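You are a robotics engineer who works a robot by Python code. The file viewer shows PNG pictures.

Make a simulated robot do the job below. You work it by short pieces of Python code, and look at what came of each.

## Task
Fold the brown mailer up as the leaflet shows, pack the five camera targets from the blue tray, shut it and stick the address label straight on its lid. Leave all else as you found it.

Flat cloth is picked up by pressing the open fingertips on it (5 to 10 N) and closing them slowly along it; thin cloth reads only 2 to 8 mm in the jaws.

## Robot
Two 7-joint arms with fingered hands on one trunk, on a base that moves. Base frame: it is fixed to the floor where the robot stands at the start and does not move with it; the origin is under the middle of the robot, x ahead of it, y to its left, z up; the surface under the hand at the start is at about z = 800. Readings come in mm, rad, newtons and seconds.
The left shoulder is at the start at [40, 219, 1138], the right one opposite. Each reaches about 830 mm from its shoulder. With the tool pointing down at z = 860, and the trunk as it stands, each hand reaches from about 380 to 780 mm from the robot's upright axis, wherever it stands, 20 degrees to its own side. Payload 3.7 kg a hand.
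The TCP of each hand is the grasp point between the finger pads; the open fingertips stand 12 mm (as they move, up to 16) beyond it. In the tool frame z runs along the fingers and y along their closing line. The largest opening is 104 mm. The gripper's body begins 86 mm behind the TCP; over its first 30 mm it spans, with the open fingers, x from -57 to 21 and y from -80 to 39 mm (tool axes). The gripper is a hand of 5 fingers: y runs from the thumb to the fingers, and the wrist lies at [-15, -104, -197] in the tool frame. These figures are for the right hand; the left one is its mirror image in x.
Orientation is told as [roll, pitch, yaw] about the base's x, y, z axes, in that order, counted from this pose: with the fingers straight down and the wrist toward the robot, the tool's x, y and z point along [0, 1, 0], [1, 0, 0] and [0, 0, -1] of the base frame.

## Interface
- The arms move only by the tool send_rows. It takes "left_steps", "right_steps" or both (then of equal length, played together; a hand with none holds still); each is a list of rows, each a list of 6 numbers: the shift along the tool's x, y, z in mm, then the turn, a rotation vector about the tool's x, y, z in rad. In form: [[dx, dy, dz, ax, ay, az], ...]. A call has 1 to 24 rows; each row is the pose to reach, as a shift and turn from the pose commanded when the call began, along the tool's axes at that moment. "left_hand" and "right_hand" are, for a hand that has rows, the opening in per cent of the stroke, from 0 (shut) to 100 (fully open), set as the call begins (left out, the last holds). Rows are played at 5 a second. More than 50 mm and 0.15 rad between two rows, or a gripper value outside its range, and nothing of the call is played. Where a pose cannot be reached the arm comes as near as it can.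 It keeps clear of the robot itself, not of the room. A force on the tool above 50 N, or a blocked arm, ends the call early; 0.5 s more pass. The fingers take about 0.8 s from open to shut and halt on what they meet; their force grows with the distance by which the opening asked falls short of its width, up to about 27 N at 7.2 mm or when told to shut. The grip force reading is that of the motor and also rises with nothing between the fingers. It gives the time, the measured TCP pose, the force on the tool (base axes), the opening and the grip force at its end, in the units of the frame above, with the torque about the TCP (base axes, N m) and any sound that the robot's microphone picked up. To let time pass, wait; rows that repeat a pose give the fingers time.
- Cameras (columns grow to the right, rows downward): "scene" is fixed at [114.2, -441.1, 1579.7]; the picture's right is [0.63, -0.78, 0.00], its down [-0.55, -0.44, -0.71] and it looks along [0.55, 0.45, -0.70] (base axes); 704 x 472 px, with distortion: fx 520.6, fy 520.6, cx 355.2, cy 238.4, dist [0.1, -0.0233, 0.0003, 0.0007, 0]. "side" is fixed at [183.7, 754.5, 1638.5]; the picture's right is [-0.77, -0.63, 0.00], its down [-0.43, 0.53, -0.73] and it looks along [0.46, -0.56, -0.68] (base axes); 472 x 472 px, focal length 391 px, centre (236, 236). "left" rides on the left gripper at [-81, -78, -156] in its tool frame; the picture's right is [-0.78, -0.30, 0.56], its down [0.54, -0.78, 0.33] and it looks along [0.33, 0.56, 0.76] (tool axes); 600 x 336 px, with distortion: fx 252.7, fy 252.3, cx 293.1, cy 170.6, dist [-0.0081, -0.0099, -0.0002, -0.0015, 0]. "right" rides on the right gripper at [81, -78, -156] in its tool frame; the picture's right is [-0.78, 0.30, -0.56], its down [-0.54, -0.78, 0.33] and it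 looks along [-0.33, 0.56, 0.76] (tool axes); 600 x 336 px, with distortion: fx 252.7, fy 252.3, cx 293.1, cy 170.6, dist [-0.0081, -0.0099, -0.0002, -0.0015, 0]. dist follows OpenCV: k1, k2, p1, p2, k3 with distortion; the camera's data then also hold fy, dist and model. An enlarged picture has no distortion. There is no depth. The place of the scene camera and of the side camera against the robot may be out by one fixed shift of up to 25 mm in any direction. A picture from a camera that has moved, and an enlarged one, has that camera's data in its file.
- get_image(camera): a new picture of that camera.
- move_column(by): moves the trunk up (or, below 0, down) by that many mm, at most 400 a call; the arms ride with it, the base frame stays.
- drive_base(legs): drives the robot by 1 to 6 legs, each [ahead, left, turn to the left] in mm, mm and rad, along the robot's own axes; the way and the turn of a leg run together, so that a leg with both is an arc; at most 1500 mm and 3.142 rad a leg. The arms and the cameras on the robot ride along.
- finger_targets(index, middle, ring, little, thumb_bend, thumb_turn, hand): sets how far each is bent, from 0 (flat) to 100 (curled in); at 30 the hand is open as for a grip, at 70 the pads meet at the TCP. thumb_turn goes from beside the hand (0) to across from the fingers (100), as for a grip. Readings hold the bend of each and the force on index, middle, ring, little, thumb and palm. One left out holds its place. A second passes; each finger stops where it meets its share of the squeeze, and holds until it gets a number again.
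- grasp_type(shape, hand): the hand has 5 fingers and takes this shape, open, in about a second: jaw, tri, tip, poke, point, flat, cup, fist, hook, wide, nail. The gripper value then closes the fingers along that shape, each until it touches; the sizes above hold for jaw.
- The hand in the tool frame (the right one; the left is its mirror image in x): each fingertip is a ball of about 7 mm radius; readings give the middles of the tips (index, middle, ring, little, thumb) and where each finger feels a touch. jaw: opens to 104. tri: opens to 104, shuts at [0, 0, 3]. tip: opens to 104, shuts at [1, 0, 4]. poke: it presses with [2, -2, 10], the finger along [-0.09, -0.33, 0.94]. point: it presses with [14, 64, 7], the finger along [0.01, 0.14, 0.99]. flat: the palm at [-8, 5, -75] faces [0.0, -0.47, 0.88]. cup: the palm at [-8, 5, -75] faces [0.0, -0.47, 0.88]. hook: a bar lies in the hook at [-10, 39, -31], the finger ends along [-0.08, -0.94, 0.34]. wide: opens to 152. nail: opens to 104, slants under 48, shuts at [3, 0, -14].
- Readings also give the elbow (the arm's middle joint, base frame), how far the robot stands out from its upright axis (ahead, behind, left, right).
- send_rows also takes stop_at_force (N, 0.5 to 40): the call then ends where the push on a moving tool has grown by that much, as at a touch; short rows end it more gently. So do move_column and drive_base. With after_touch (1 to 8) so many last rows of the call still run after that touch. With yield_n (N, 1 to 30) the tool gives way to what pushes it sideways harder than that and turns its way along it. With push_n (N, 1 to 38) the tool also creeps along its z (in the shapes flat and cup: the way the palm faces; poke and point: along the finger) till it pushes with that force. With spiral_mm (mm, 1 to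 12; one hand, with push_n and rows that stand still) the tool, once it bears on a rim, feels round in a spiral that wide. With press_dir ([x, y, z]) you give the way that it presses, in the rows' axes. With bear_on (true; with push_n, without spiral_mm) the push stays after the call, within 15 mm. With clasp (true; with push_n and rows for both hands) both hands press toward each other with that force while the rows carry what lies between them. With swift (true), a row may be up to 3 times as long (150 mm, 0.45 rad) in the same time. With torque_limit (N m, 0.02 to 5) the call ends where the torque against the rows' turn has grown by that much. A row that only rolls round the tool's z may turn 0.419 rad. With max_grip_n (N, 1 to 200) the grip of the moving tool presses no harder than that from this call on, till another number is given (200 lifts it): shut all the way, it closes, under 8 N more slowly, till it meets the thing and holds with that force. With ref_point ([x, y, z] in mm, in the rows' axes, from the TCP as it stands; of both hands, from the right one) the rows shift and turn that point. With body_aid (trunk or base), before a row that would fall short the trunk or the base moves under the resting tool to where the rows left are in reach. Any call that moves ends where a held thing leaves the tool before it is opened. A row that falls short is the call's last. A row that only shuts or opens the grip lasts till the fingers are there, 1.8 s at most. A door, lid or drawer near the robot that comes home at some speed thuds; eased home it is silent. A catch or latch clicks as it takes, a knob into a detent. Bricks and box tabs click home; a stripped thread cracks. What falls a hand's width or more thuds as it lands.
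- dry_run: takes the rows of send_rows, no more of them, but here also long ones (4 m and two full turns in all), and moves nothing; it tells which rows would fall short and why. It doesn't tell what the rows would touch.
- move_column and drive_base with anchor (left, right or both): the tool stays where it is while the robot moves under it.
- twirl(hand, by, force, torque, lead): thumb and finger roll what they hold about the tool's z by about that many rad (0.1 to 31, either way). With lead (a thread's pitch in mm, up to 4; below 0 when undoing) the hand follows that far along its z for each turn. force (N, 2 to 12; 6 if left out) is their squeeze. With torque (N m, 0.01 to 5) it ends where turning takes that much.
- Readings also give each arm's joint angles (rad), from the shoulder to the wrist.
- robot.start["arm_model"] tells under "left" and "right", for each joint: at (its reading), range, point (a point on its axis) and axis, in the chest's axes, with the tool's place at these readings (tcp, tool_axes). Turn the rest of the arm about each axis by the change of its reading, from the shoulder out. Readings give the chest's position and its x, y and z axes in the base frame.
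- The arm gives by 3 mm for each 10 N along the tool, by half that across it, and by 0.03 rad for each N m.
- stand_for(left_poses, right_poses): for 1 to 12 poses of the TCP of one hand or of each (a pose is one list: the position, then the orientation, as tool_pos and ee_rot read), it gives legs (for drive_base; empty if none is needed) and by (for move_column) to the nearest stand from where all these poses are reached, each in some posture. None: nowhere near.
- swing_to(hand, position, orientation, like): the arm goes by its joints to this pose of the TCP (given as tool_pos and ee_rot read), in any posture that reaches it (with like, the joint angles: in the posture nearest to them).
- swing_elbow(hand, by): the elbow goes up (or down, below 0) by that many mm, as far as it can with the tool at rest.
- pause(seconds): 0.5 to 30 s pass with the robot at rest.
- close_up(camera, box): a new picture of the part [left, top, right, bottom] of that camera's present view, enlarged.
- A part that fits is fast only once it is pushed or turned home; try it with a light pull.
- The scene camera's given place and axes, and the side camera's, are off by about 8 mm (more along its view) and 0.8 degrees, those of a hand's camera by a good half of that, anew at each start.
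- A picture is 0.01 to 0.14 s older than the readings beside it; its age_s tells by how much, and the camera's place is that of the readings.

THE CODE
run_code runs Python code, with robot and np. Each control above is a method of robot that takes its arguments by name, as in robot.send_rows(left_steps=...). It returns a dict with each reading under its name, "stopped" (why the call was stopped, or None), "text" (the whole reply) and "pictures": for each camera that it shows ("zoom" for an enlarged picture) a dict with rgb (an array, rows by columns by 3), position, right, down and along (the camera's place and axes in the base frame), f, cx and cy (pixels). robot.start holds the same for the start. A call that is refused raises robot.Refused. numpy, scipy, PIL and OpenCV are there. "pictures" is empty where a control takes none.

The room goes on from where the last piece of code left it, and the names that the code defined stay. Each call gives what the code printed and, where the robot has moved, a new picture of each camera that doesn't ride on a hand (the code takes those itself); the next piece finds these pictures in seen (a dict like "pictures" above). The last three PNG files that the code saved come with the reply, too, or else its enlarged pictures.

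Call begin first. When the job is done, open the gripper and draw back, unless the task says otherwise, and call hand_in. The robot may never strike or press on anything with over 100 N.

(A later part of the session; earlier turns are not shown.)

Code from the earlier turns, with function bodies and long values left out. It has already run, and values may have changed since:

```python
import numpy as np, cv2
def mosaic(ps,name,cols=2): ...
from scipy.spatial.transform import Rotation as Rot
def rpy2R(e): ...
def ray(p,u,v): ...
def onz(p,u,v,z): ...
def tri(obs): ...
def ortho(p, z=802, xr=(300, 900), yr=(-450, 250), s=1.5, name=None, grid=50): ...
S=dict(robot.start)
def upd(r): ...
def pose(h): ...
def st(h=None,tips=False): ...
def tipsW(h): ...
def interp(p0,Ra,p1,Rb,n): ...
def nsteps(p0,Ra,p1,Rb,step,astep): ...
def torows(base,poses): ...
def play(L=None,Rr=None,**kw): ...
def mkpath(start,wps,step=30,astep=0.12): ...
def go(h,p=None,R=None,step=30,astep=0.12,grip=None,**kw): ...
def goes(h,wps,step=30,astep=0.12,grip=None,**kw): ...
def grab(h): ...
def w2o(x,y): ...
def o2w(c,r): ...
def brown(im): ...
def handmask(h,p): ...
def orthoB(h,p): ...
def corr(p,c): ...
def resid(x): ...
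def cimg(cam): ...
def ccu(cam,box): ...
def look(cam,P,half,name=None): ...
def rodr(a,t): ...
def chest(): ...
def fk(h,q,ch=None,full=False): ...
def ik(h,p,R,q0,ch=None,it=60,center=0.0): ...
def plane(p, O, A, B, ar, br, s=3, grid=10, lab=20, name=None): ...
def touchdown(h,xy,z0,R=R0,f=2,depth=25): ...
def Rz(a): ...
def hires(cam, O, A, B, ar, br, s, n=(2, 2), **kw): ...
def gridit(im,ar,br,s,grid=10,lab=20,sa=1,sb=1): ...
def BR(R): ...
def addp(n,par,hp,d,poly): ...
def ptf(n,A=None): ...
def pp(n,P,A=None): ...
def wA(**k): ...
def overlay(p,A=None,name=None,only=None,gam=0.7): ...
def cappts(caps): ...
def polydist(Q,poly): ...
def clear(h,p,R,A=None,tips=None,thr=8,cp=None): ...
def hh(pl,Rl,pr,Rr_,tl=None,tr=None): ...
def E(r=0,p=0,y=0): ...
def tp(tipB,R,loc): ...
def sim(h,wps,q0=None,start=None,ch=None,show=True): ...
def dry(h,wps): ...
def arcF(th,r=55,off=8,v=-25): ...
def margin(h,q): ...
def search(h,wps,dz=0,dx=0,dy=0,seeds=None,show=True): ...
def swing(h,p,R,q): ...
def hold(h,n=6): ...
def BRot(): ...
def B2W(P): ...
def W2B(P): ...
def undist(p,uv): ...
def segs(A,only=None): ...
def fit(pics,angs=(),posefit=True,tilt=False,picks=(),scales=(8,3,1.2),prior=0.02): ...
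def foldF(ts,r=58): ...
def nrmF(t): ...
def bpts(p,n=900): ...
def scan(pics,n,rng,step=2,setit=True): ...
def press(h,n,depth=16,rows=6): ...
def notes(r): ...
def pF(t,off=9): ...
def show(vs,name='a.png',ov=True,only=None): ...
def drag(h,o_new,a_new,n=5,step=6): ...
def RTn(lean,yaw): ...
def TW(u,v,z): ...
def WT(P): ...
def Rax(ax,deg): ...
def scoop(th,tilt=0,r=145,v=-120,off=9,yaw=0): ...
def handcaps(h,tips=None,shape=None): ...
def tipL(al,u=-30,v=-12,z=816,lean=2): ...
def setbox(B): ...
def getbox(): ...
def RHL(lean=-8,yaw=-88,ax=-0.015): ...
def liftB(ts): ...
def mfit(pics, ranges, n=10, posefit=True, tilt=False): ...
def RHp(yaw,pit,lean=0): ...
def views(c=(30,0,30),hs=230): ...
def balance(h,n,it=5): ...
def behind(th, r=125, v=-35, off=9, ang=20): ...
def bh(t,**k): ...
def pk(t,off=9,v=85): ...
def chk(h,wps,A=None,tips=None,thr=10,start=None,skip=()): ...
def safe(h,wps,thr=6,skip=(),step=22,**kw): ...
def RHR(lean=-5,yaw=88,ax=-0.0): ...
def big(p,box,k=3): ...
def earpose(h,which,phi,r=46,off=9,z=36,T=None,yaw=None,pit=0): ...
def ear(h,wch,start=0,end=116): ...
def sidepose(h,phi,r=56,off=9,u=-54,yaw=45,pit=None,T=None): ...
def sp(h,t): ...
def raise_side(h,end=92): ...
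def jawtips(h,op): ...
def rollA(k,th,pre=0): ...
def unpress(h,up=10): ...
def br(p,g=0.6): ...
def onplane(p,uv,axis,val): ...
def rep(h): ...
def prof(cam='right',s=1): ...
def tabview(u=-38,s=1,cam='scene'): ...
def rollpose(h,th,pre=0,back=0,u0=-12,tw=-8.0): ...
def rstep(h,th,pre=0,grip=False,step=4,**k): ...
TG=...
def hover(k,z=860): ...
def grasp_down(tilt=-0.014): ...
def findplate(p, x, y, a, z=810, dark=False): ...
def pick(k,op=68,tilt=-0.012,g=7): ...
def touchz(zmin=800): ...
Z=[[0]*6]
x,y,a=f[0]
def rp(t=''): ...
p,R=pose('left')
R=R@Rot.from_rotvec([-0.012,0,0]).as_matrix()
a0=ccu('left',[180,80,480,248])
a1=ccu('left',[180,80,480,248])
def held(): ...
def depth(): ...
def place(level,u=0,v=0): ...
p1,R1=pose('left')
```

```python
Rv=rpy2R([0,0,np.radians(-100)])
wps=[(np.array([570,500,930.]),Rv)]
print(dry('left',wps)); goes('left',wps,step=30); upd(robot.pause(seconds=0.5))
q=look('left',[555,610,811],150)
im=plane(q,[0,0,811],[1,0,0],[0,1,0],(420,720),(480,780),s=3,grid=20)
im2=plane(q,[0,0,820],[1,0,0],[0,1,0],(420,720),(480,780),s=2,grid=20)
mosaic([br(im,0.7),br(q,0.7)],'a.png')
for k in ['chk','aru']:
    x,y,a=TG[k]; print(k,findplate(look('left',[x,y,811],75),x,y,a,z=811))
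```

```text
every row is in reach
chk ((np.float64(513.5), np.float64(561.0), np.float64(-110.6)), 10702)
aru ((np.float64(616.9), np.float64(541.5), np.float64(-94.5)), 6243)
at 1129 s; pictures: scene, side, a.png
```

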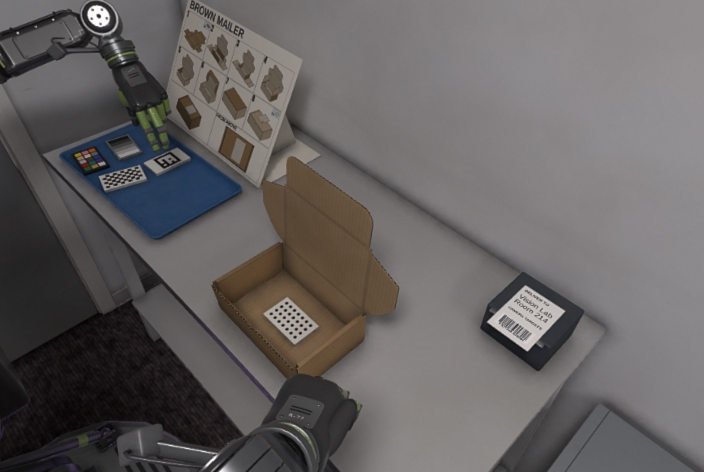

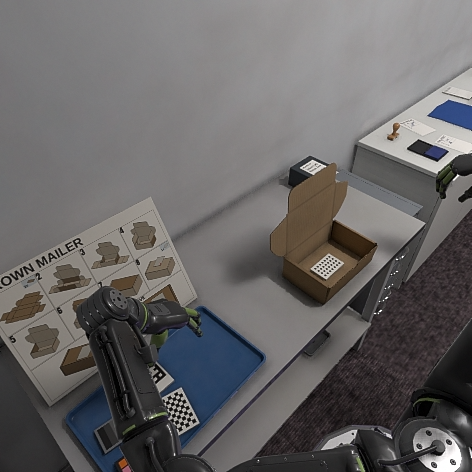

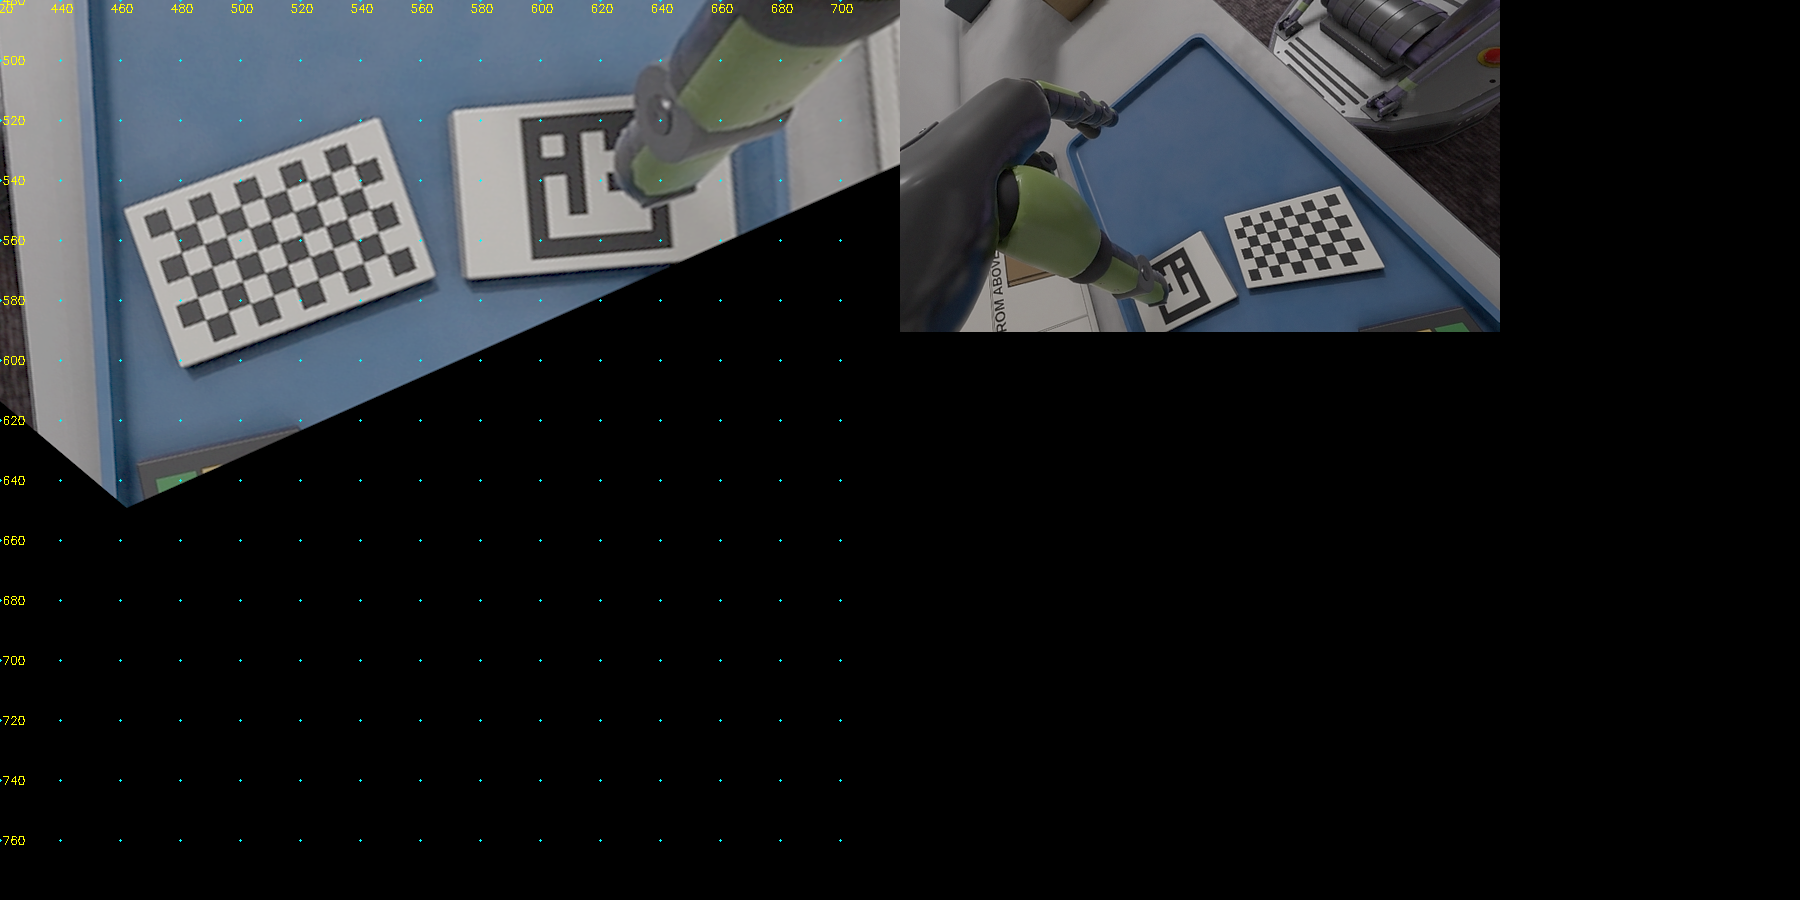

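```python
def gripat(x,y,a,op,shut,g,push,zhi=850):
    TG['t']=(x,y,a); p,R=hover('t',zhi); R=R@Rot.from_rotvec([-0.008,0,0]).as_matrix()
    p0,R0=pose('left'); wps=[(np.r_[p0[:2],max(p0[2],zhi)],R0),(p,R)]
    d=dry('left',wps+[(np.r_[p[:2],812],R)]); assert d.startswith('every'),d
    goes('left',wps,step=25,astep=0.13,grip=op); upd(robot.send_rows(left_steps=Z*2))
    go('left',np.r_[p[:2],828],R,step=10); go('left',np.r_[p[:2],827],R)
    go('left',np.r_[p[:2],807],R,step=1.5,stop_at_force=1.5)
    z=pose('left')[0][2]
    if z>817: rp('EARLY'); return False
    upd(robot.send_rows(left_steps=Z*4,push_n=min(push,6)))
    upd(robot.send_rows(left_steps=Z*7,left_hand=shut,max_grip_n=g,push_n=min(push,6)))
    if push>6: upd(robot.send_rows(left_steps=Z*5,push_n=push))
    rp('gripped'); return True
def slide(k,way,op=66):
    x,y,a=TG[k]
    if not gripat(x,y,a,op,35,4,3): return False
    p,R=pose('left'); z=p[2]
    go('left',p+[0,0,4],R,step=2); p1=pose('left')[0]; go('left',np.r_[p[:2],z+1.5],R); rp('eased')
    wps=[(np.array([X,Y,z+1.5]),rpy2R([0,0,np.radians(A)])) for X,Y,A in way]
    r=goes('left',wps,step=10,astep=0.06); go('left',*wps[-1]); rp('slid')
    upd(robot.send_rows(left_steps=Z*4,left_hand=op)); p,R=pose('left'); go('left',p+[0,0,15],R,step=5); go('left',p+[0,0,65],R,step=18)
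    upd(robot.send_rows(left_steps=Z*3,left_hand=98))
    q=look('left',[way[-1][0],way[-1][1],811],80); f=findplate(q,*way[-1],z=811); print(k,f); TG[k]=f[0]
    return q
TG['chk']=(512.5,561.7,-110.2); TG['aru']=(616,542.5,-94.5)
q=slide('chk',[(511,490,-110),(555,430,-130)])
if q: mosaic([br(q,0.7)],'a.png')
```

```text
STOPPED stopped in row 11 (left hand): the force on the tool changed by as much as was asked; the commanded pose now lies on the row's line, as far along as the tool got
gripped z 814.2 w 52.4 tipz [810.  810.2 811.2] ff [1.5, 1.6, 4.8] F [0.3, 0.1, 3.0] rel touch [[-1.3, -5.3, 0.7], [-1.2, -6.6, 0.4], [-1.4, 3.8, 3.2]] tips [[-8.8, 33.4, 4.6], [9.1, 33.8, 4.4], [0.4, -34.4, 2.6]]
eased z 816.8 w 52.0 tipz [812.7 812.3 813.7] ff [1.5, 1.5, 2.9] F [0.4, -0.2, -0.9] rel touch [[-0.1, -5.2, 0.2], [-1.0, -5.7, -0.1], [0.6, 4.4, 2.2]] tips [[-8.8, 33.4, 4.6], [8.9, 32.8, 5.0], [-0.1, -33.8, 2.6]]
slid z 815.4 w 51.6 tipz [810.7 810.2 812.8] ff [1.8, 1.9, 3.4] F [0.7, 0.2, 0.8] rel touch [[0.0, -5.3, 0.5], [-1.0, -5.1, 0.7], [0.5, 5.7, 2.6]] tips [[-8.8, 33.4, 4.6], [8.9, 32.8, 5.0], [-0.2, -34.1, 2.8]]
chk ((np.float64(554.8), np.float64(429.2), np.float64(-132.0)), 8978)
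at 1155 s; pictures: scene, side, a.png
```

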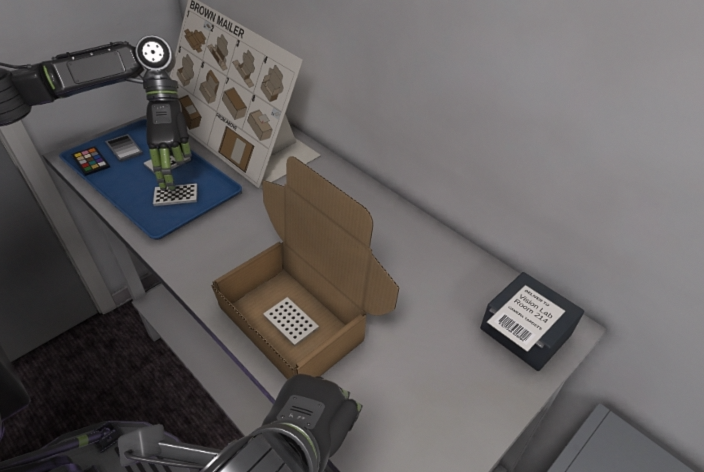

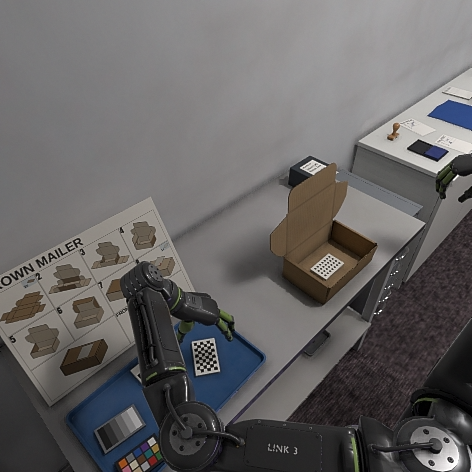

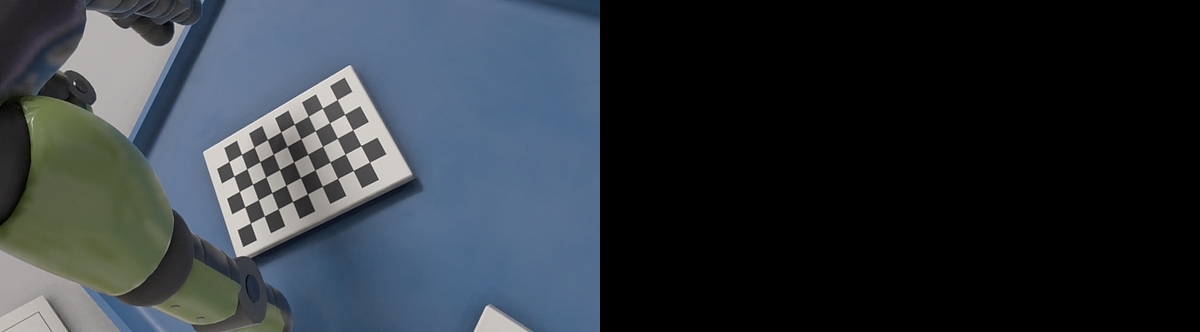

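```python
def take(k,level,turn=90):
    x,y,a=TG[k]
    if not gripat(x,y,a+turn,98,70,5,10,zhi=860): return None
    p1,R1=pose('left'); go('left',p1+[0,0,10],R1,step=3); go('left',p1+[0,0,20],R1,step=5); rp('up')
    upd(robot.pause(seconds=2)); rp('wait')
    if held() and np.mean(depth())<1.2 and max(depth())<2.2: return place(level)
    print('not carried')
im=take('chk',1)
if im is not None: mosaic([im],'a.png')
```

```text
STOPPED stopped in row 12 (left hand): the force on the tool changed by as much as was asked; the commanded pose now lies on the row's line, as far along as the tool got
gripped z 813.0 w 83.4 tipz [809.3 810.5 808.8] ff [4.0, 6.9, 9.3] F [-1.8, 1.1, 11.0] rel touch [[-0.3, -4.5, -2.3], [-0.2, 0.8, 8.0], [-0.6, 0.0, 2.7]] tips [[-8.8, 50.0, 4.6], [9.5, 50.7, 3.5], [-0.3, -51.1, 3.3]]
up z 833.8 w 83.5 tipz [831.3 831.4 829.4] ff [4.9, 0.9, 5.7] F [-0.1, -0.6, 0.0] rel touch [[0.9, -5.6, -0.6], [-1.1, -5.3, 0.6], [-0.8, 5.2, -1.6]] tips [[-9.4, 50.1, 3.3], [9.5, 50.7, 3.5], [0.6, -50.6, 3.4]]
wait z 834.2 w 83.4 tipz [831.7 831.7 829.9] ff [5.0, 0.8, 5.8] F [0.1, -0.1, -1.5] rel touch [[0.6, -5.5, -0.4], [-0.4, -5.8, 0.0], [-1.2, 5.8, -1.5]] tips [[-9.4, 50.1, 3.3], [9.5, 50.7, 3.5], [0.6, -50.6, 3.4]]
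{'hands': 235} every row is in reach
[0.2, 0.8, -1.0]
[-0.6, 0.8, -0.8]
  STOPPED stopped in row 11 (left hand): the force on the tool changed by as much as was asked; the commanded pose now lies on the row's line, as far along as the tool got
set at [ 1.  -0.5 19.3] [0.7, -0.2, 1.1]
at 1191 s; pictures: scene, side, a.png
```

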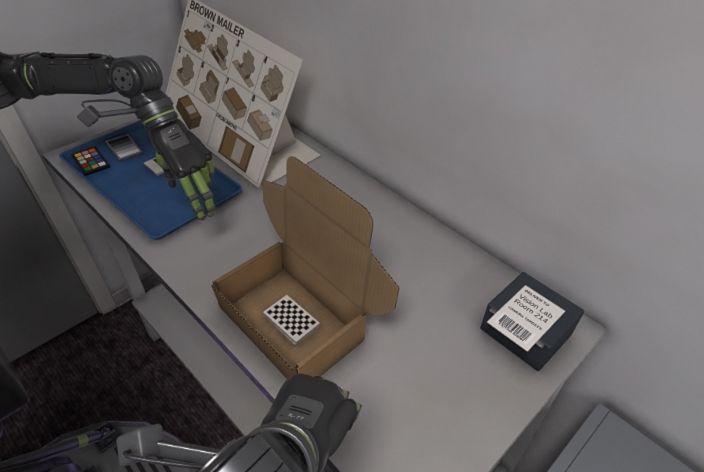

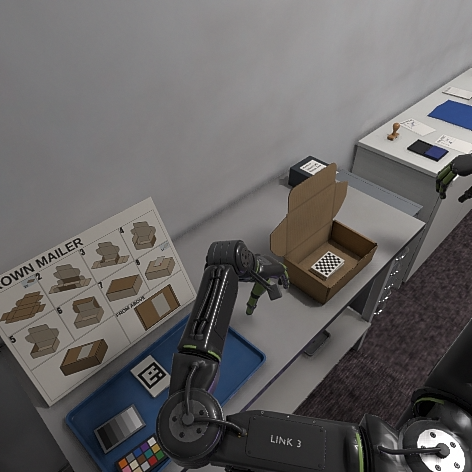

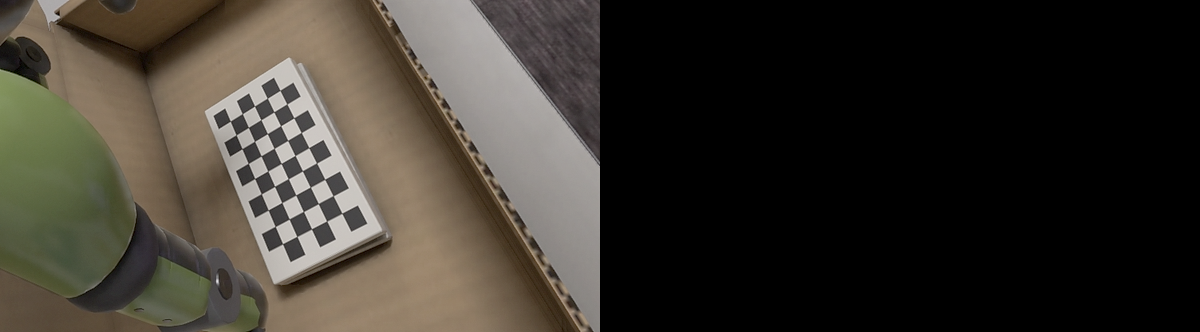

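```python
q=slide('aru',[(585,480,-100),(555,430,-130)])
ims=[br(q,0.7)] if q else []
if q and np.hypot(TG['aru'][0]-555,TG['aru'][1]-430)<8:
    im=take('aru',2)
    if im is not None: ims.append(im)
mosaic(ims,'a.png')
```

```text
STOPPED stopped in row 11 (left hand): the force on the tool changed by as much as was asked; the commanded pose now lies on the row's line, as far along as the tool got
gripped z 814.6 w 51.0 tipz [811.2 811.4 810.7] ff [2.9, 2.0, 4.9] F [1.4, -0.3, 2.0] rel touch [[-1.4, -3.3, 3.5], [0.4, -6.0, -0.1], [-0.1, 3.9, 2.0]] tips [[-9.0, 30.9, 3.7], [9.0, 31.6, 3.5], [0.0, -37.4, 3.6]]
eased z 815.8 w 51.5 tipz [811.9 812.6 812.4] ff [2.3, 1.4, 3.7] F [-0.1, 0.1, 0.0] rel touch [[0.0, -6.2, -0.3], [-0.3, -6.1, 0.7], [-0.4, 6.1, 0.9]] tips [[-8.4, 31.2, 4.2], [9.0, 31.6, 3.5], [0.6, -37.5, 3.1]]
slid z 815.9 w 51.5 tipz [811.5 812.3 813. ] ff [2.3, 1.5, 3.7] F [-0.3, -0.7, -0.8] rel touch [[0.9, -6.0, -0.2], [0.0, -6.3, 0.0], [-0.7, 6.8, 0.1]] tips [[-8.4, 31.2, 4.2], [9.0, 31.6, 3.5], [0.6, -37.5, 3.1]]
aru ((np.float64(559.5), np.float64(430.2), np.float64(-132.0)), 9555)
  STOPPED stopped in row 11 (left hand): the force on the tool changed by as much as was asked; the commanded pose now lies on the row's line, as far along as the tool got
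gripped z 812.4 w 82.5 tipz [810.2 810.  809.1] ff [3.9, 6.6, 8.7] F [0.4, 0.5, 9.7] rel touch [[0.2, -5.5, 0.1], [0.0, 1.7, 7.3], [-1.0, 0.1, 2.2]] tips [[-7.9, 49.3, 3.1], [9.7, 50.3, 3.4], [-0.5, -52.1, 2.3]]
up z 832.4 w 82.9 tipz [830.2 829.9 828.3] ff [4.6, 1.0, 5.5] F [0.9, 0.1, -0.6] rel touch [[0.6, -5.2, -0.2], [-0.3, -6.1, 0.4], [0.5, 4.8, -1.4]] tips [[-7.9, 49.3, 3.1], [9.7, 50.3, 3.4], [-0.3, -50.9, 3.2]]
wait z 832.3 w 82.9 tipz [830.1 829.8 828.2] ff [4.6, 1.1, 5.6] F [-0.5, 0.5, -1.4] rel touch [[-0.3, -5.7, 0.0], [-0.2, -6.2, 1.1], [0.3, 4.9, -1.3]] tips [[-7.9, 49.3, 3.1], [9.7, 50.3, 3.4], [-0.3, -50.9, 3.2]]
{'hands': 233} every row is in reach
[0.5, 0.8, 0.4]
[0.2, -0.7, 0.7]
  STOPPED stopped in row 10 (left hand): the force on the tool changed by as much as was asked; the commanded pose now lies on the row's line, as far along as the tool got
set at [-1.4  0.6 27.8] [0.6, 0.0, 0.8]
at 1248 s; pictures: scene, side, a.png
```

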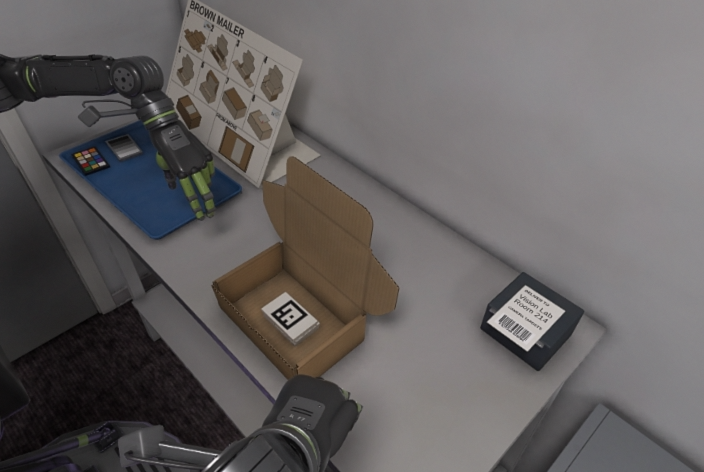

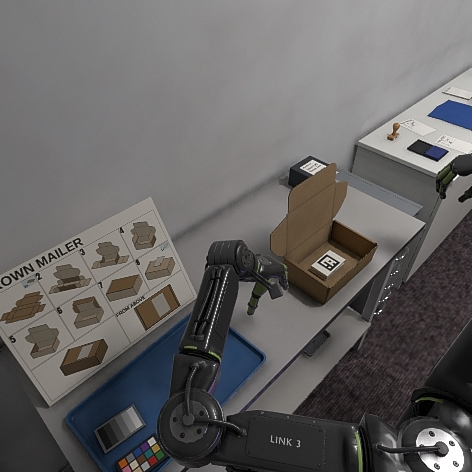

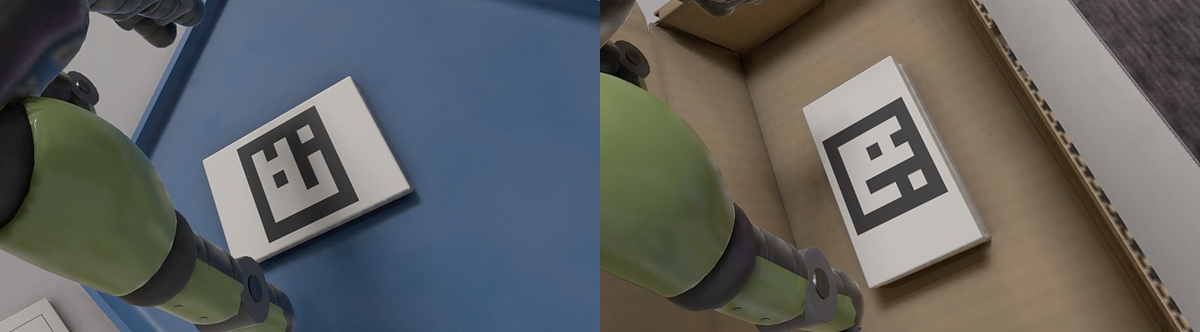

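```python
for k in ['gray','col']:
    x,y,a=TG[k]
    for t in (-90,0,90):
        print(k,t,dry('left',[(np.array([x,y,880.]),rpy2R([0,0,np.radians(a+t)])),(np.array([x,y,813.]),rpy2R([0,0,np.radians(a+t)]))])[:200])
Rv=rpy2R([0,0,np.radians(-80)])
wps=[(np.array([590,660,920.]),Rv)]
d=dry('left',wps); print(d)
if d.startswith('every'):
    goes('left',wps,step=30); upd(robot.pause(seconds=0.5))
    q=look('left',[540,675,811],110)
    im=plane(q,[0,0,811],[1,0,0],[0,1,0],(430,700),(580,780),s=4,grid=20)
    mosaic([br(im,0.7),br(q,0.7)],'a.png')
    for k in ['gray','col']:
        x,y,a=TG[k]; print(k,findplate(look('left',[x,y,811],75),x,y,a,z=811))
```

```text
gray -90 every row is in reach
gray 0 every row is in reach
gray 90 every row is in reach
col -90 every row is in reach
col 0 every row is in reach
col 90 every row is in reach
every row is in reach
gray ((np.float64(581.3), np.float64(661.1), np.float64(-12.6)), 10923)
col ((np.float64(501.1), np.float64(672.0), np.float64(-12.7)), 11177)
at 1252 s; pictures: scene, side
```

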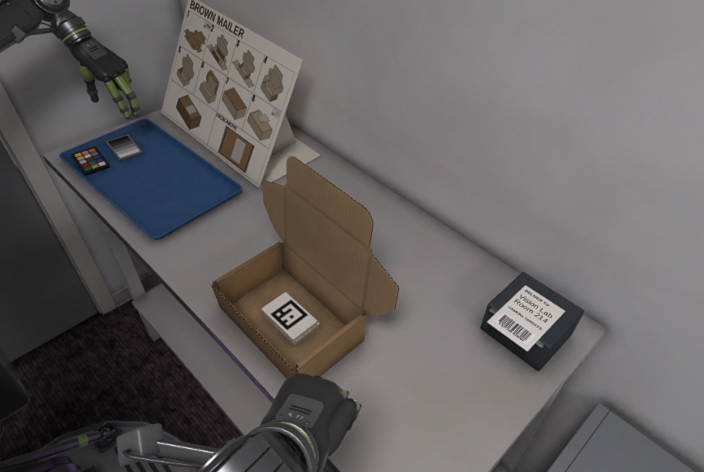

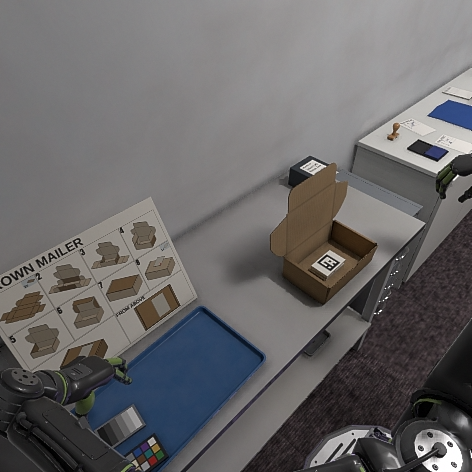

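View a.png

```text
The path a.png is not an absolute path, it should start with `/`. Maybe you meant /a.png?
```

```python
mosaic([br(im,0.7),br(q,0.7)],'b.png')
```

```text
at 1252 s; pictures: none, as the robot has not moved
```

```python
import os; print(os.getcwd(),[ (f,os.path.getsize(f)) for f in ('a.png','b.png') if os.path.exists(f)])
im=plane(q,[0,0,811],[1,0,0],[0,1,0],(430,700),(580,780),s=3,grid=20)
mosaic([br(im,0.7)],'a.png')
```

```text
/workdir/runs/start0 [('a.png', 885462), ('b.png', 885462)]
at 1252 s; pictures: a.png
```

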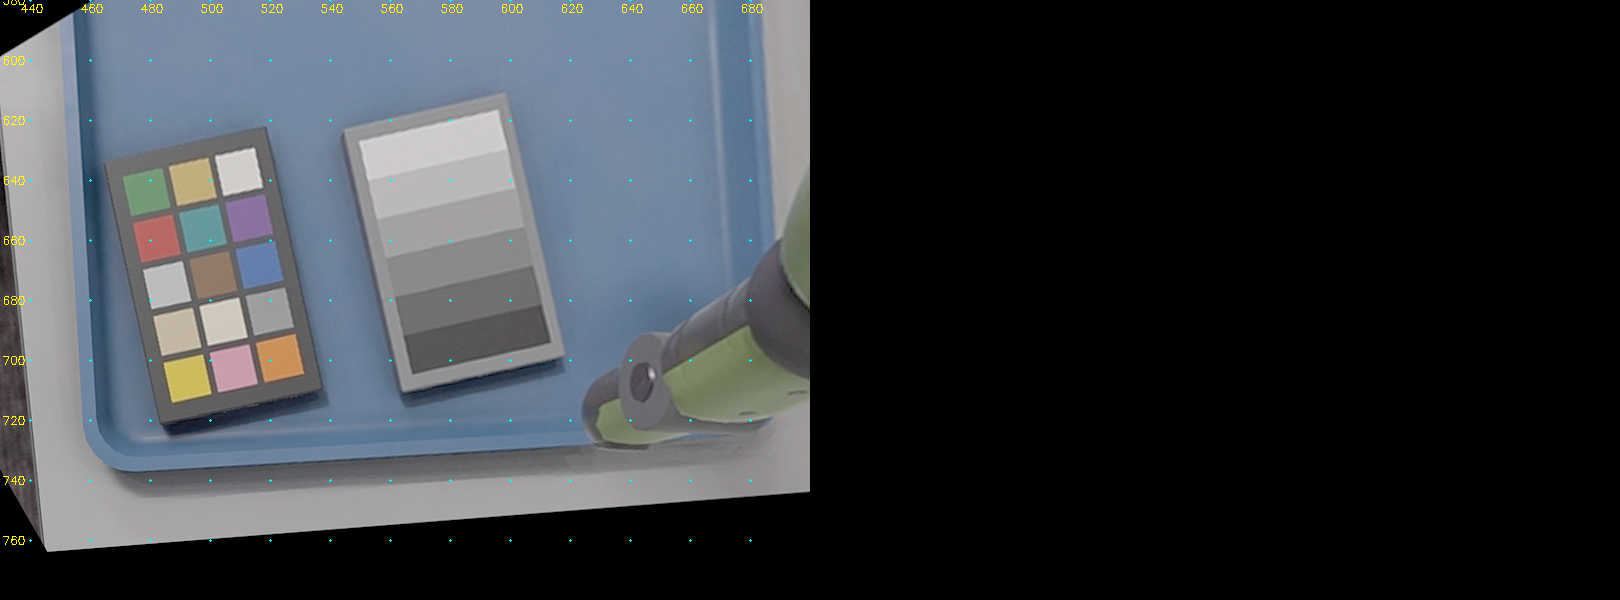

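```python
TG['gray']=(581.0,661.4,-12.6)
p,R=pose('left'); go('left',np.array([575,660,900.]),rpy2R([0,0,np.radians(-12.6)]),step=20,astep=0.13)
q=slide('gray',[(570,580,-10),(555,470,10)],op=64)
ims=[br(q,0.7)] if q else []
if q and np.hypot(TG['gray'][0]-555,TG['gray'][1]-470)<8:
    im=take('gray',3,turn=-90)
    if im is not None: ims.append(im)
mosaic(ims,'a.png')
```

```text
STOPPED stopped in row 10 (left hand): the force on the tool changed by as much as was asked; the commanded pose now lies on the row's line, as far along as the tool got
gripped z 813.5 w 52.4 tipz [809.9 809.1 810.2] ff [1.4, 2.7, 5.9] F [2.0, 0.3, 3.0] rel touch [[0.7, -4.5, 0.5], [1.8, -5.3, 0.3], [-1.5, 1.5, 4.2]] tips [[-9.3, 33.0, 3.8], [7.4, 32.8, 4.5], [0.3, -33.6, 3.1]]
eased z 815.6 w 52.4 tipz [812.1 811.3 812.3] ff [1.3, 2.1, 3.3] F [0.2, -0.4, 0.5] rel touch [[-0.2, -5.2, -0.4], [0.8, -5.8, -0.6], [1.5, 5.7, 1.7]] tips [[-9.3, 33.0, 3.8], [7.4, 32.8, 4.5], [-0.5, -34.8, 3.1]]
slid z 815.3 w 51.8 tipz [811.6 811.2 812. ] ff [1.5, 4.2, 3.5] F [0.3, 0.5, 2.3] rel touch [[0.5, -5.3, -0.7], [2.0, -3.0, 4.5], [-0.6, 5.3, 0.9]] tips [[-9.3, 33.0, 3.8], [7.9, 33.3, 4.2], [0.4, -33.4, 3.2]]
gray ((np.float64(553.2), np.float64(469.5), np.float64(10.0)), 10297)
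  STOPPED stopped in row 11 (left hand): the force on the tool changed by as much as was asked; the commanded pose now lies on the row's line, as far along as the tool got
gripped z 811.3 w 87.8 tipz [807.8 808.8 808. ] ff [2.9, 5.7, 9.0] F [-1.1, -0.2, 10.8] rel touch [[0.6, -5.2, 0.3], [-0.3, 0.0, 6.4], [-2.2, -1.3, 4.2]] tips [[-9.4, 50.3, 4.0], [9.6, 50.6, 3.1], [0.0, -52.3, 2.7]]
up z 830.7 w 88.0 tipz [827.3 827.  826.9] ff [3.1, 1.1, 4.5] F [0.0, -0.7, -1.7] rel touch [[0.5, -5.6, -0.1], [0.0, -6.6, -1.6], [1.1, 6.1, -1.0]] tips [[-9.4, 50.3, 4.0], [9.1, 51.5, 4.5], [-1.1, -51.0, 3.1]]
wait z 831.0 w 88.0 tipz [827.6 827.3 827.2] ff [3.1, 1.1, 4.4] F [0.5, 0.5, -0.4] rel touch [[0.8, -4.9, 0.0], [0.2, -7.0, -2.1], [0.7, 6.9, 0.3]] tips [[-9.4, 50.3, 4.0], [9.1, 51.5, 4.5], [-1.1, -51.0, 3.1]]
{'hands': 233} every row is in reach
[0.7, -1.2, 0.5]
[0.2, 0.1, -0.9]
  STOPPED stopped in row 12 (left hand): the force on the tool changed by as much as was asked; the commanded pose now lies on the row's line, as far along as the tool got
set at [-0.6  0.6 36.3] [0.7, 0.6, 1.6]
at 1313 s; pictures: scene, side, a.png
```

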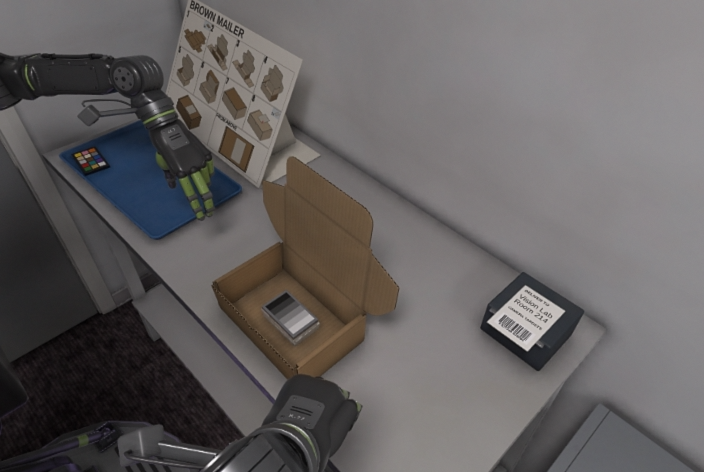

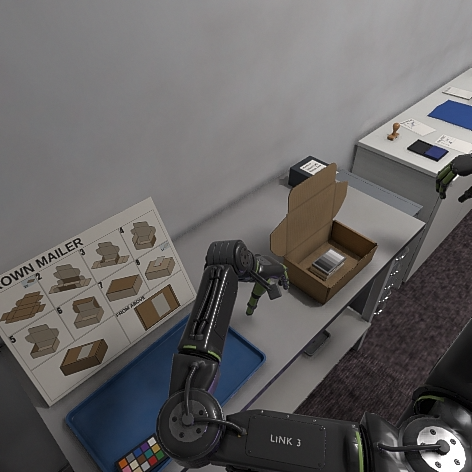

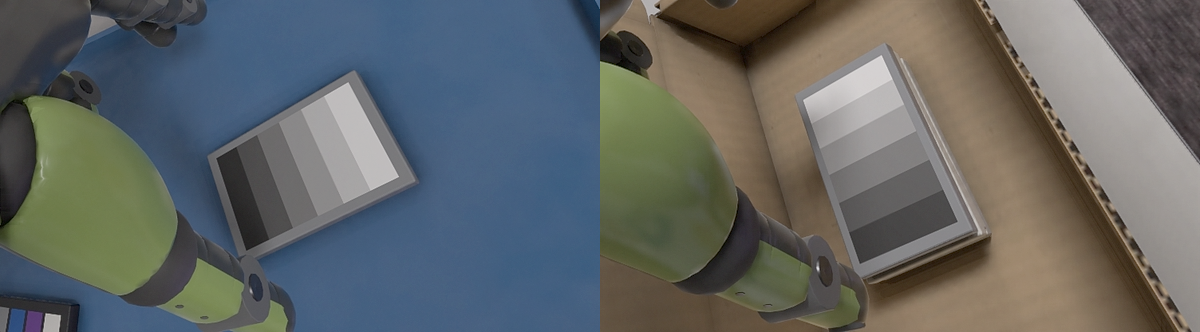

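```python
a=-102.7; Rg=rpy2R([0,0,np.radians(a)])@Rot.from_rotvec([-0.008,0,0]).as_matrix()
pg=np.array([500.9,672,0])+14*Rg[:,0]+4.5*Rg[:,1]
goes('left',[(np.r_[pg[:2],880],Rg),(np.r_[pg[:2],845],Rg)],step=25,grip=98)
go('left',np.r_[pg[:2],836],Rg,step=5); go('left',np.r_[pg[:2],835],Rg); print(tipsW('left')[[0,1,4]].round(1))
q=look('left',[515,700,811],70)
im=plane(q,[0,0,811],[1,0,0],[0,1,0],(450,570),(610,750),s=4,grid=20)
print(findplate(look('left',[501,672,811],80),501,672,-12.7,z=811))
mosaic([br(im,0.7),br(look('scene',[515,690,815],60),0.6)],'a.png')
```

```text
[[491.8 611.  831.2]
 [508.7 605.8 830.9]
 [526.9 720.3 832.7]]
((np.float64(501.2), np.float64(672.2), np.float64(-12.7)), 9827)
at 1319 s; pictures: scene, side, a.png
```

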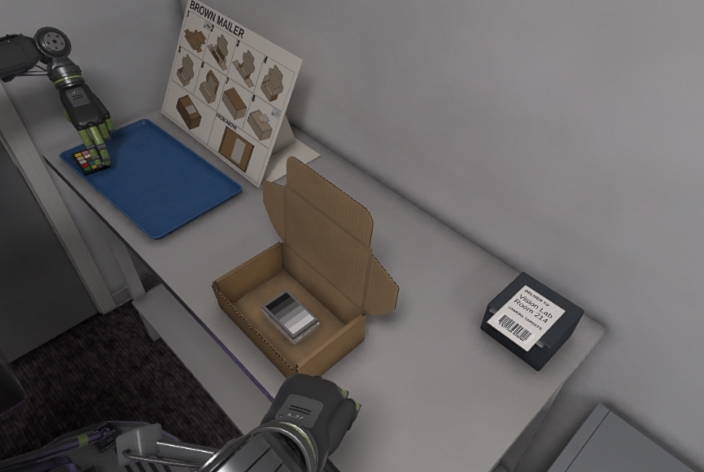

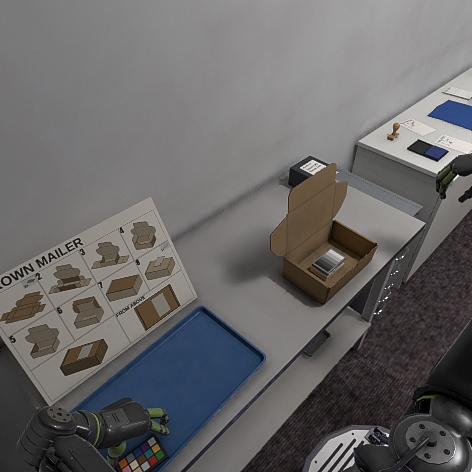

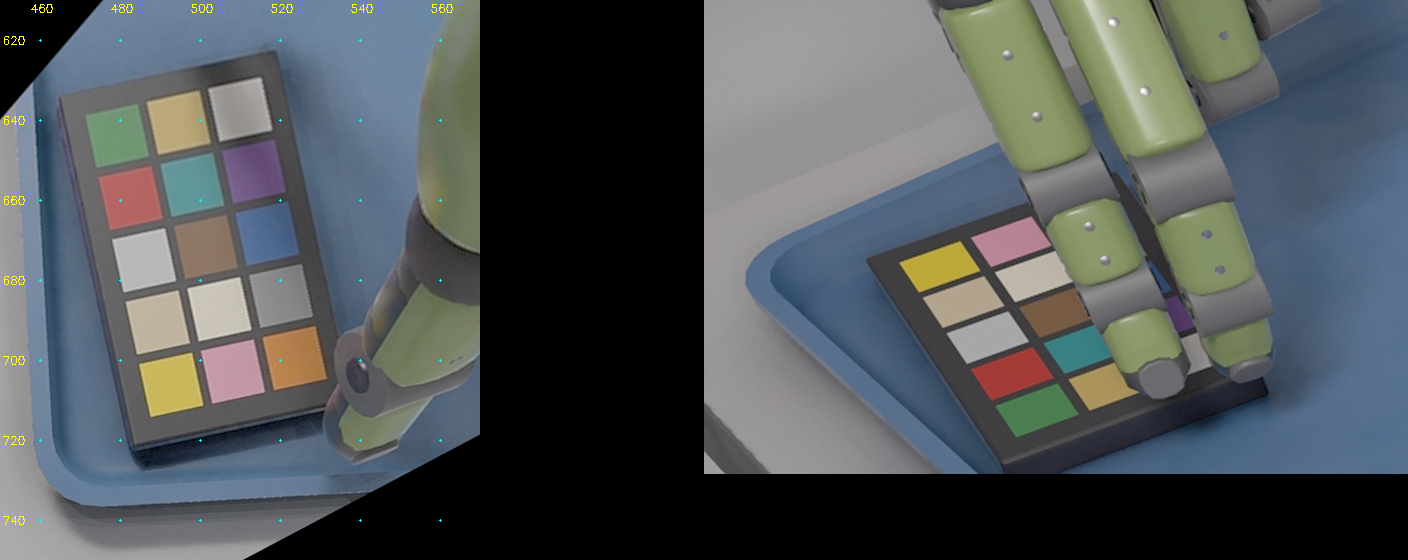

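```python
r=go('left',np.r_[pg[:2],813.5],Rg,step=1.5,stop_at_force=1.5); rp('down')
if pose('left')[0][2]<818:
    upd(robot.send_rows(left_steps=Z*7,left_hand=70,max_grip_n=4)); rp('shut')
    z=pose('left')[0][2]+0.5
    wps=[(np.array([520,630,z]),Rg),(np.array([565,540,z]),rpy2R([0,0,np.radians(-90)])),(np.array([568,480,z]),rpy2R([0,0,np.radians(-80)]))]
    r=goes('left',wps[:1],step=6); rp('out')
    r=goes('left',wps[1:],step=10,astep=0.05); rp('slid')
    upd(robot.send_rows(left_steps=Z*4,left_hand=98)); p,R=pose('left'); go('left',p+[0,0,15],R,step=5); go('left',p+[0,0,65],R,step=18); upd(robot.pause(seconds=0.5))
    q=look('left',[555,480,811],85); f=findplate(q,555,482,10,z=811); print(f); TG['col']=f[0]
    mosaic([br(q,0.7)],'a.png')
```

```text
STOPPED stopped in row 12 (left hand): the force on the tool changed by as much as was asked; the commanded pose now lies on the row's line, as far along as the tool got
down z 822.1 w 100.5 tipz [818.4 818.1 819.3] ff [0.0, 0.1, 0.0] F [-0.9, -0.1, -0.8] rel touch None tips [[-9.9, 56.4, 4.2], [7.7, 57.7, 4.5], [-0.1, -58.9, 2.3]]
at 1322 s; pictures: scene, side
```

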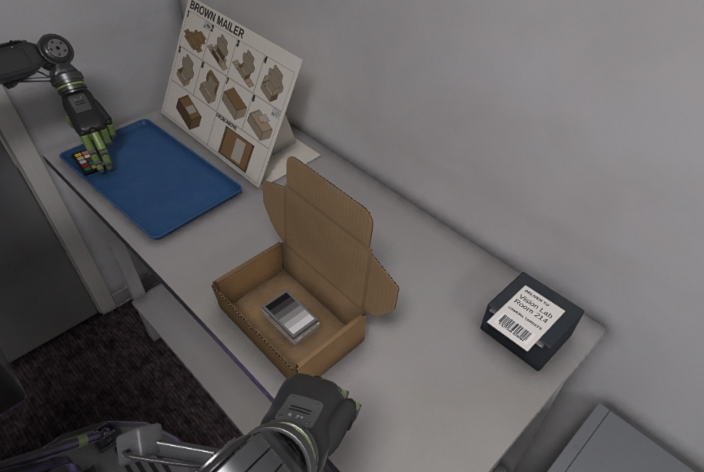

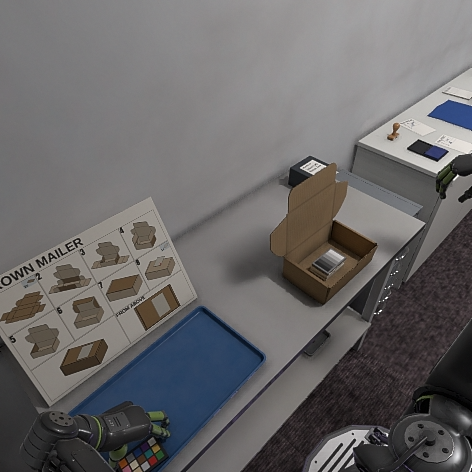

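```python
upd(robot.send_rows(left_steps=Z*4,push_n=2)); rp('push'); print(tipsW('left')[4].round(1))
mosaic([br(look('left',[525,712,815],40),0.6)],'a.png')
```

```text
push z 820.2 w 98.8 tipz [816.3 816.  817.9] ff [0.0, 0.1, 1.3] F [0.4, -0.4, 1.2] rel touch [None, None, [-1.8, -8.5, 3.9]] tips [[-9.9, 56.4, 4.2], [7.7, 57.7, 4.5], [-0.2, -57.9, 2.0]]
[524.9 720.8 817.9]
at 1323 s; pictures: scene, side, a.png
```

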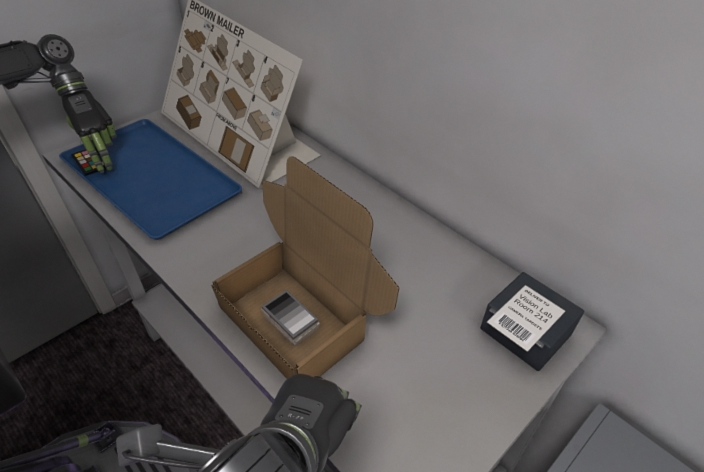

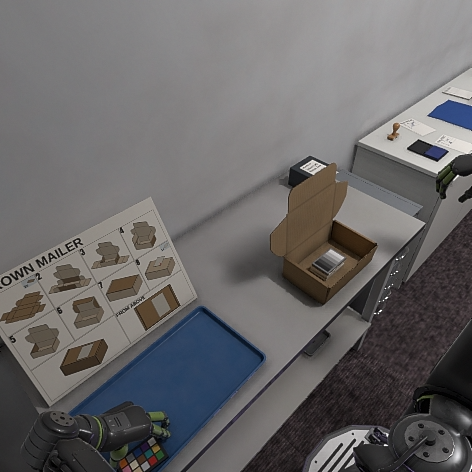

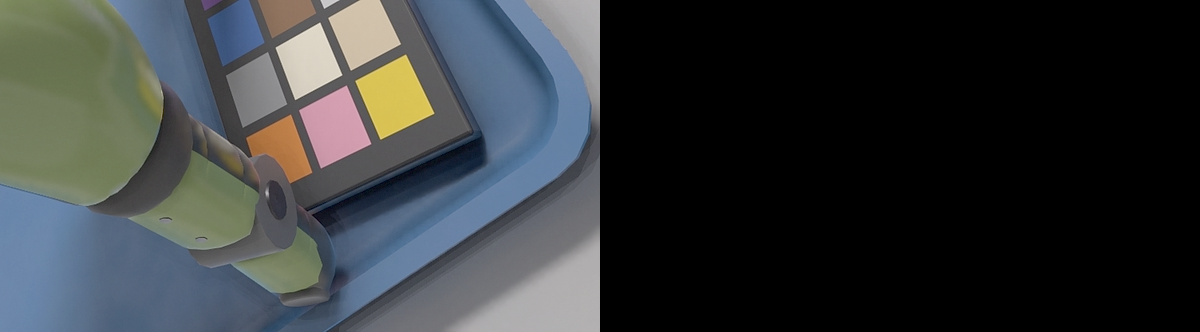

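```python
p,R=pose('left'); go('left',p+[0,0,4],Rg,step=2); pn=p+2.8*Rg[:,1]+2*Rg[:,0]; go('left',pn+[0,0,3],Rg); 
r=go('left',np.r_[pn[:2],812.5],Rg,step=1.2,stop_at_force=2.5); rp('down')
if pose('left')[0][2]<817.5:
    upd(robot.send_rows(left_steps=Z*7,left_hand=70,max_grip_n=4)); rp('shut')
    z=max(pose('left')[0][2],813.5)
    wps=[(np.array([520,630,z]),Rg),(np.array([565,540,z]),rpy2R([0,0,np.radians(-90)])),(np.array([568,480,z]),rpy2R([0,0,np.radians(-80)]))]
    r=goes('left',wps[:1],step=6); rp('out')
    r=goes('left',wps[1:],step=10,astep=0.05); rp('slid')
    upd(robot.send_rows(left_steps=Z*4,left_hand=98)); p,R=pose('left'); go('left',p+[0,0,15],R,step=5); go('left',p+[0,0,65],R,step=18); upd(robot.pause(seconds=0.5))
    q=look('left',[555,480,811],85); f=findplate(q,555,482,10,z=811); print(f); TG['col']=f[0]
    mosaic([br(q,0.7)],'a.png')
```

```text
down z 813.8 w 98.0 tipz [810.4 811.1 810.5] ff [0.1, 1.3, 0.3] F [-0.8, 1.1, 2.0] rel touch [None, [1.3, 3.4, 7.7], None] tips [[-9.9, 56.4, 4.2], [8.3, 57.8, 3.5], [-0.7, -58.7, 2.5]]
shut z 812.4 w 92.2 tipz [808.2 808.8 807.2] ff [1.1, 3.0, 3.0] F [-0.2, 0.7, 2.8] rel touch [[0.4, -6.2, -1.6], [0.3, -0.5, 5.9], [0.4, 3.9, 0.6]] tips [[-9.2, 51.1, 4.9], [9.3, 50.7, 4.3], [-0.9, -51.2, 4.5]]
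out z 813.8 w 91.6 tipz [809.5 810.2 808.9] ff [0.9, 2.9, 2.8] F [-0.6, 1.4, 1.2] rel touch [[0.7, -7.0, -1.1], [2.0, -1.8, 3.9], [1.4, 5.5, -0.6]] tips [[-9.1, 50.6, 4.7], [8.0, 51.3, 4.0], [-0.9, -51.2, 4.5]]
slid z 814.2 w 91.6 tipz [809.5 810.3 809.6] ff [1.0, 3.8, 2.7] F [-0.5, 0.6, 1.5] rel touch [[-0.1, -5.8, -1.3], [1.8, -2.5, 3.7], [1.0, 6.5, -1.5]] tips [[-8.8, 51.0, 4.7], [8.0, 51.3, 4.0], [-0.9, -51.2, 4.5]]
((np.float64(554.2), np.float64(475.5), np.float64(8.0)), 10741)
at 1343 s; pictures: scene, side, a.png
```

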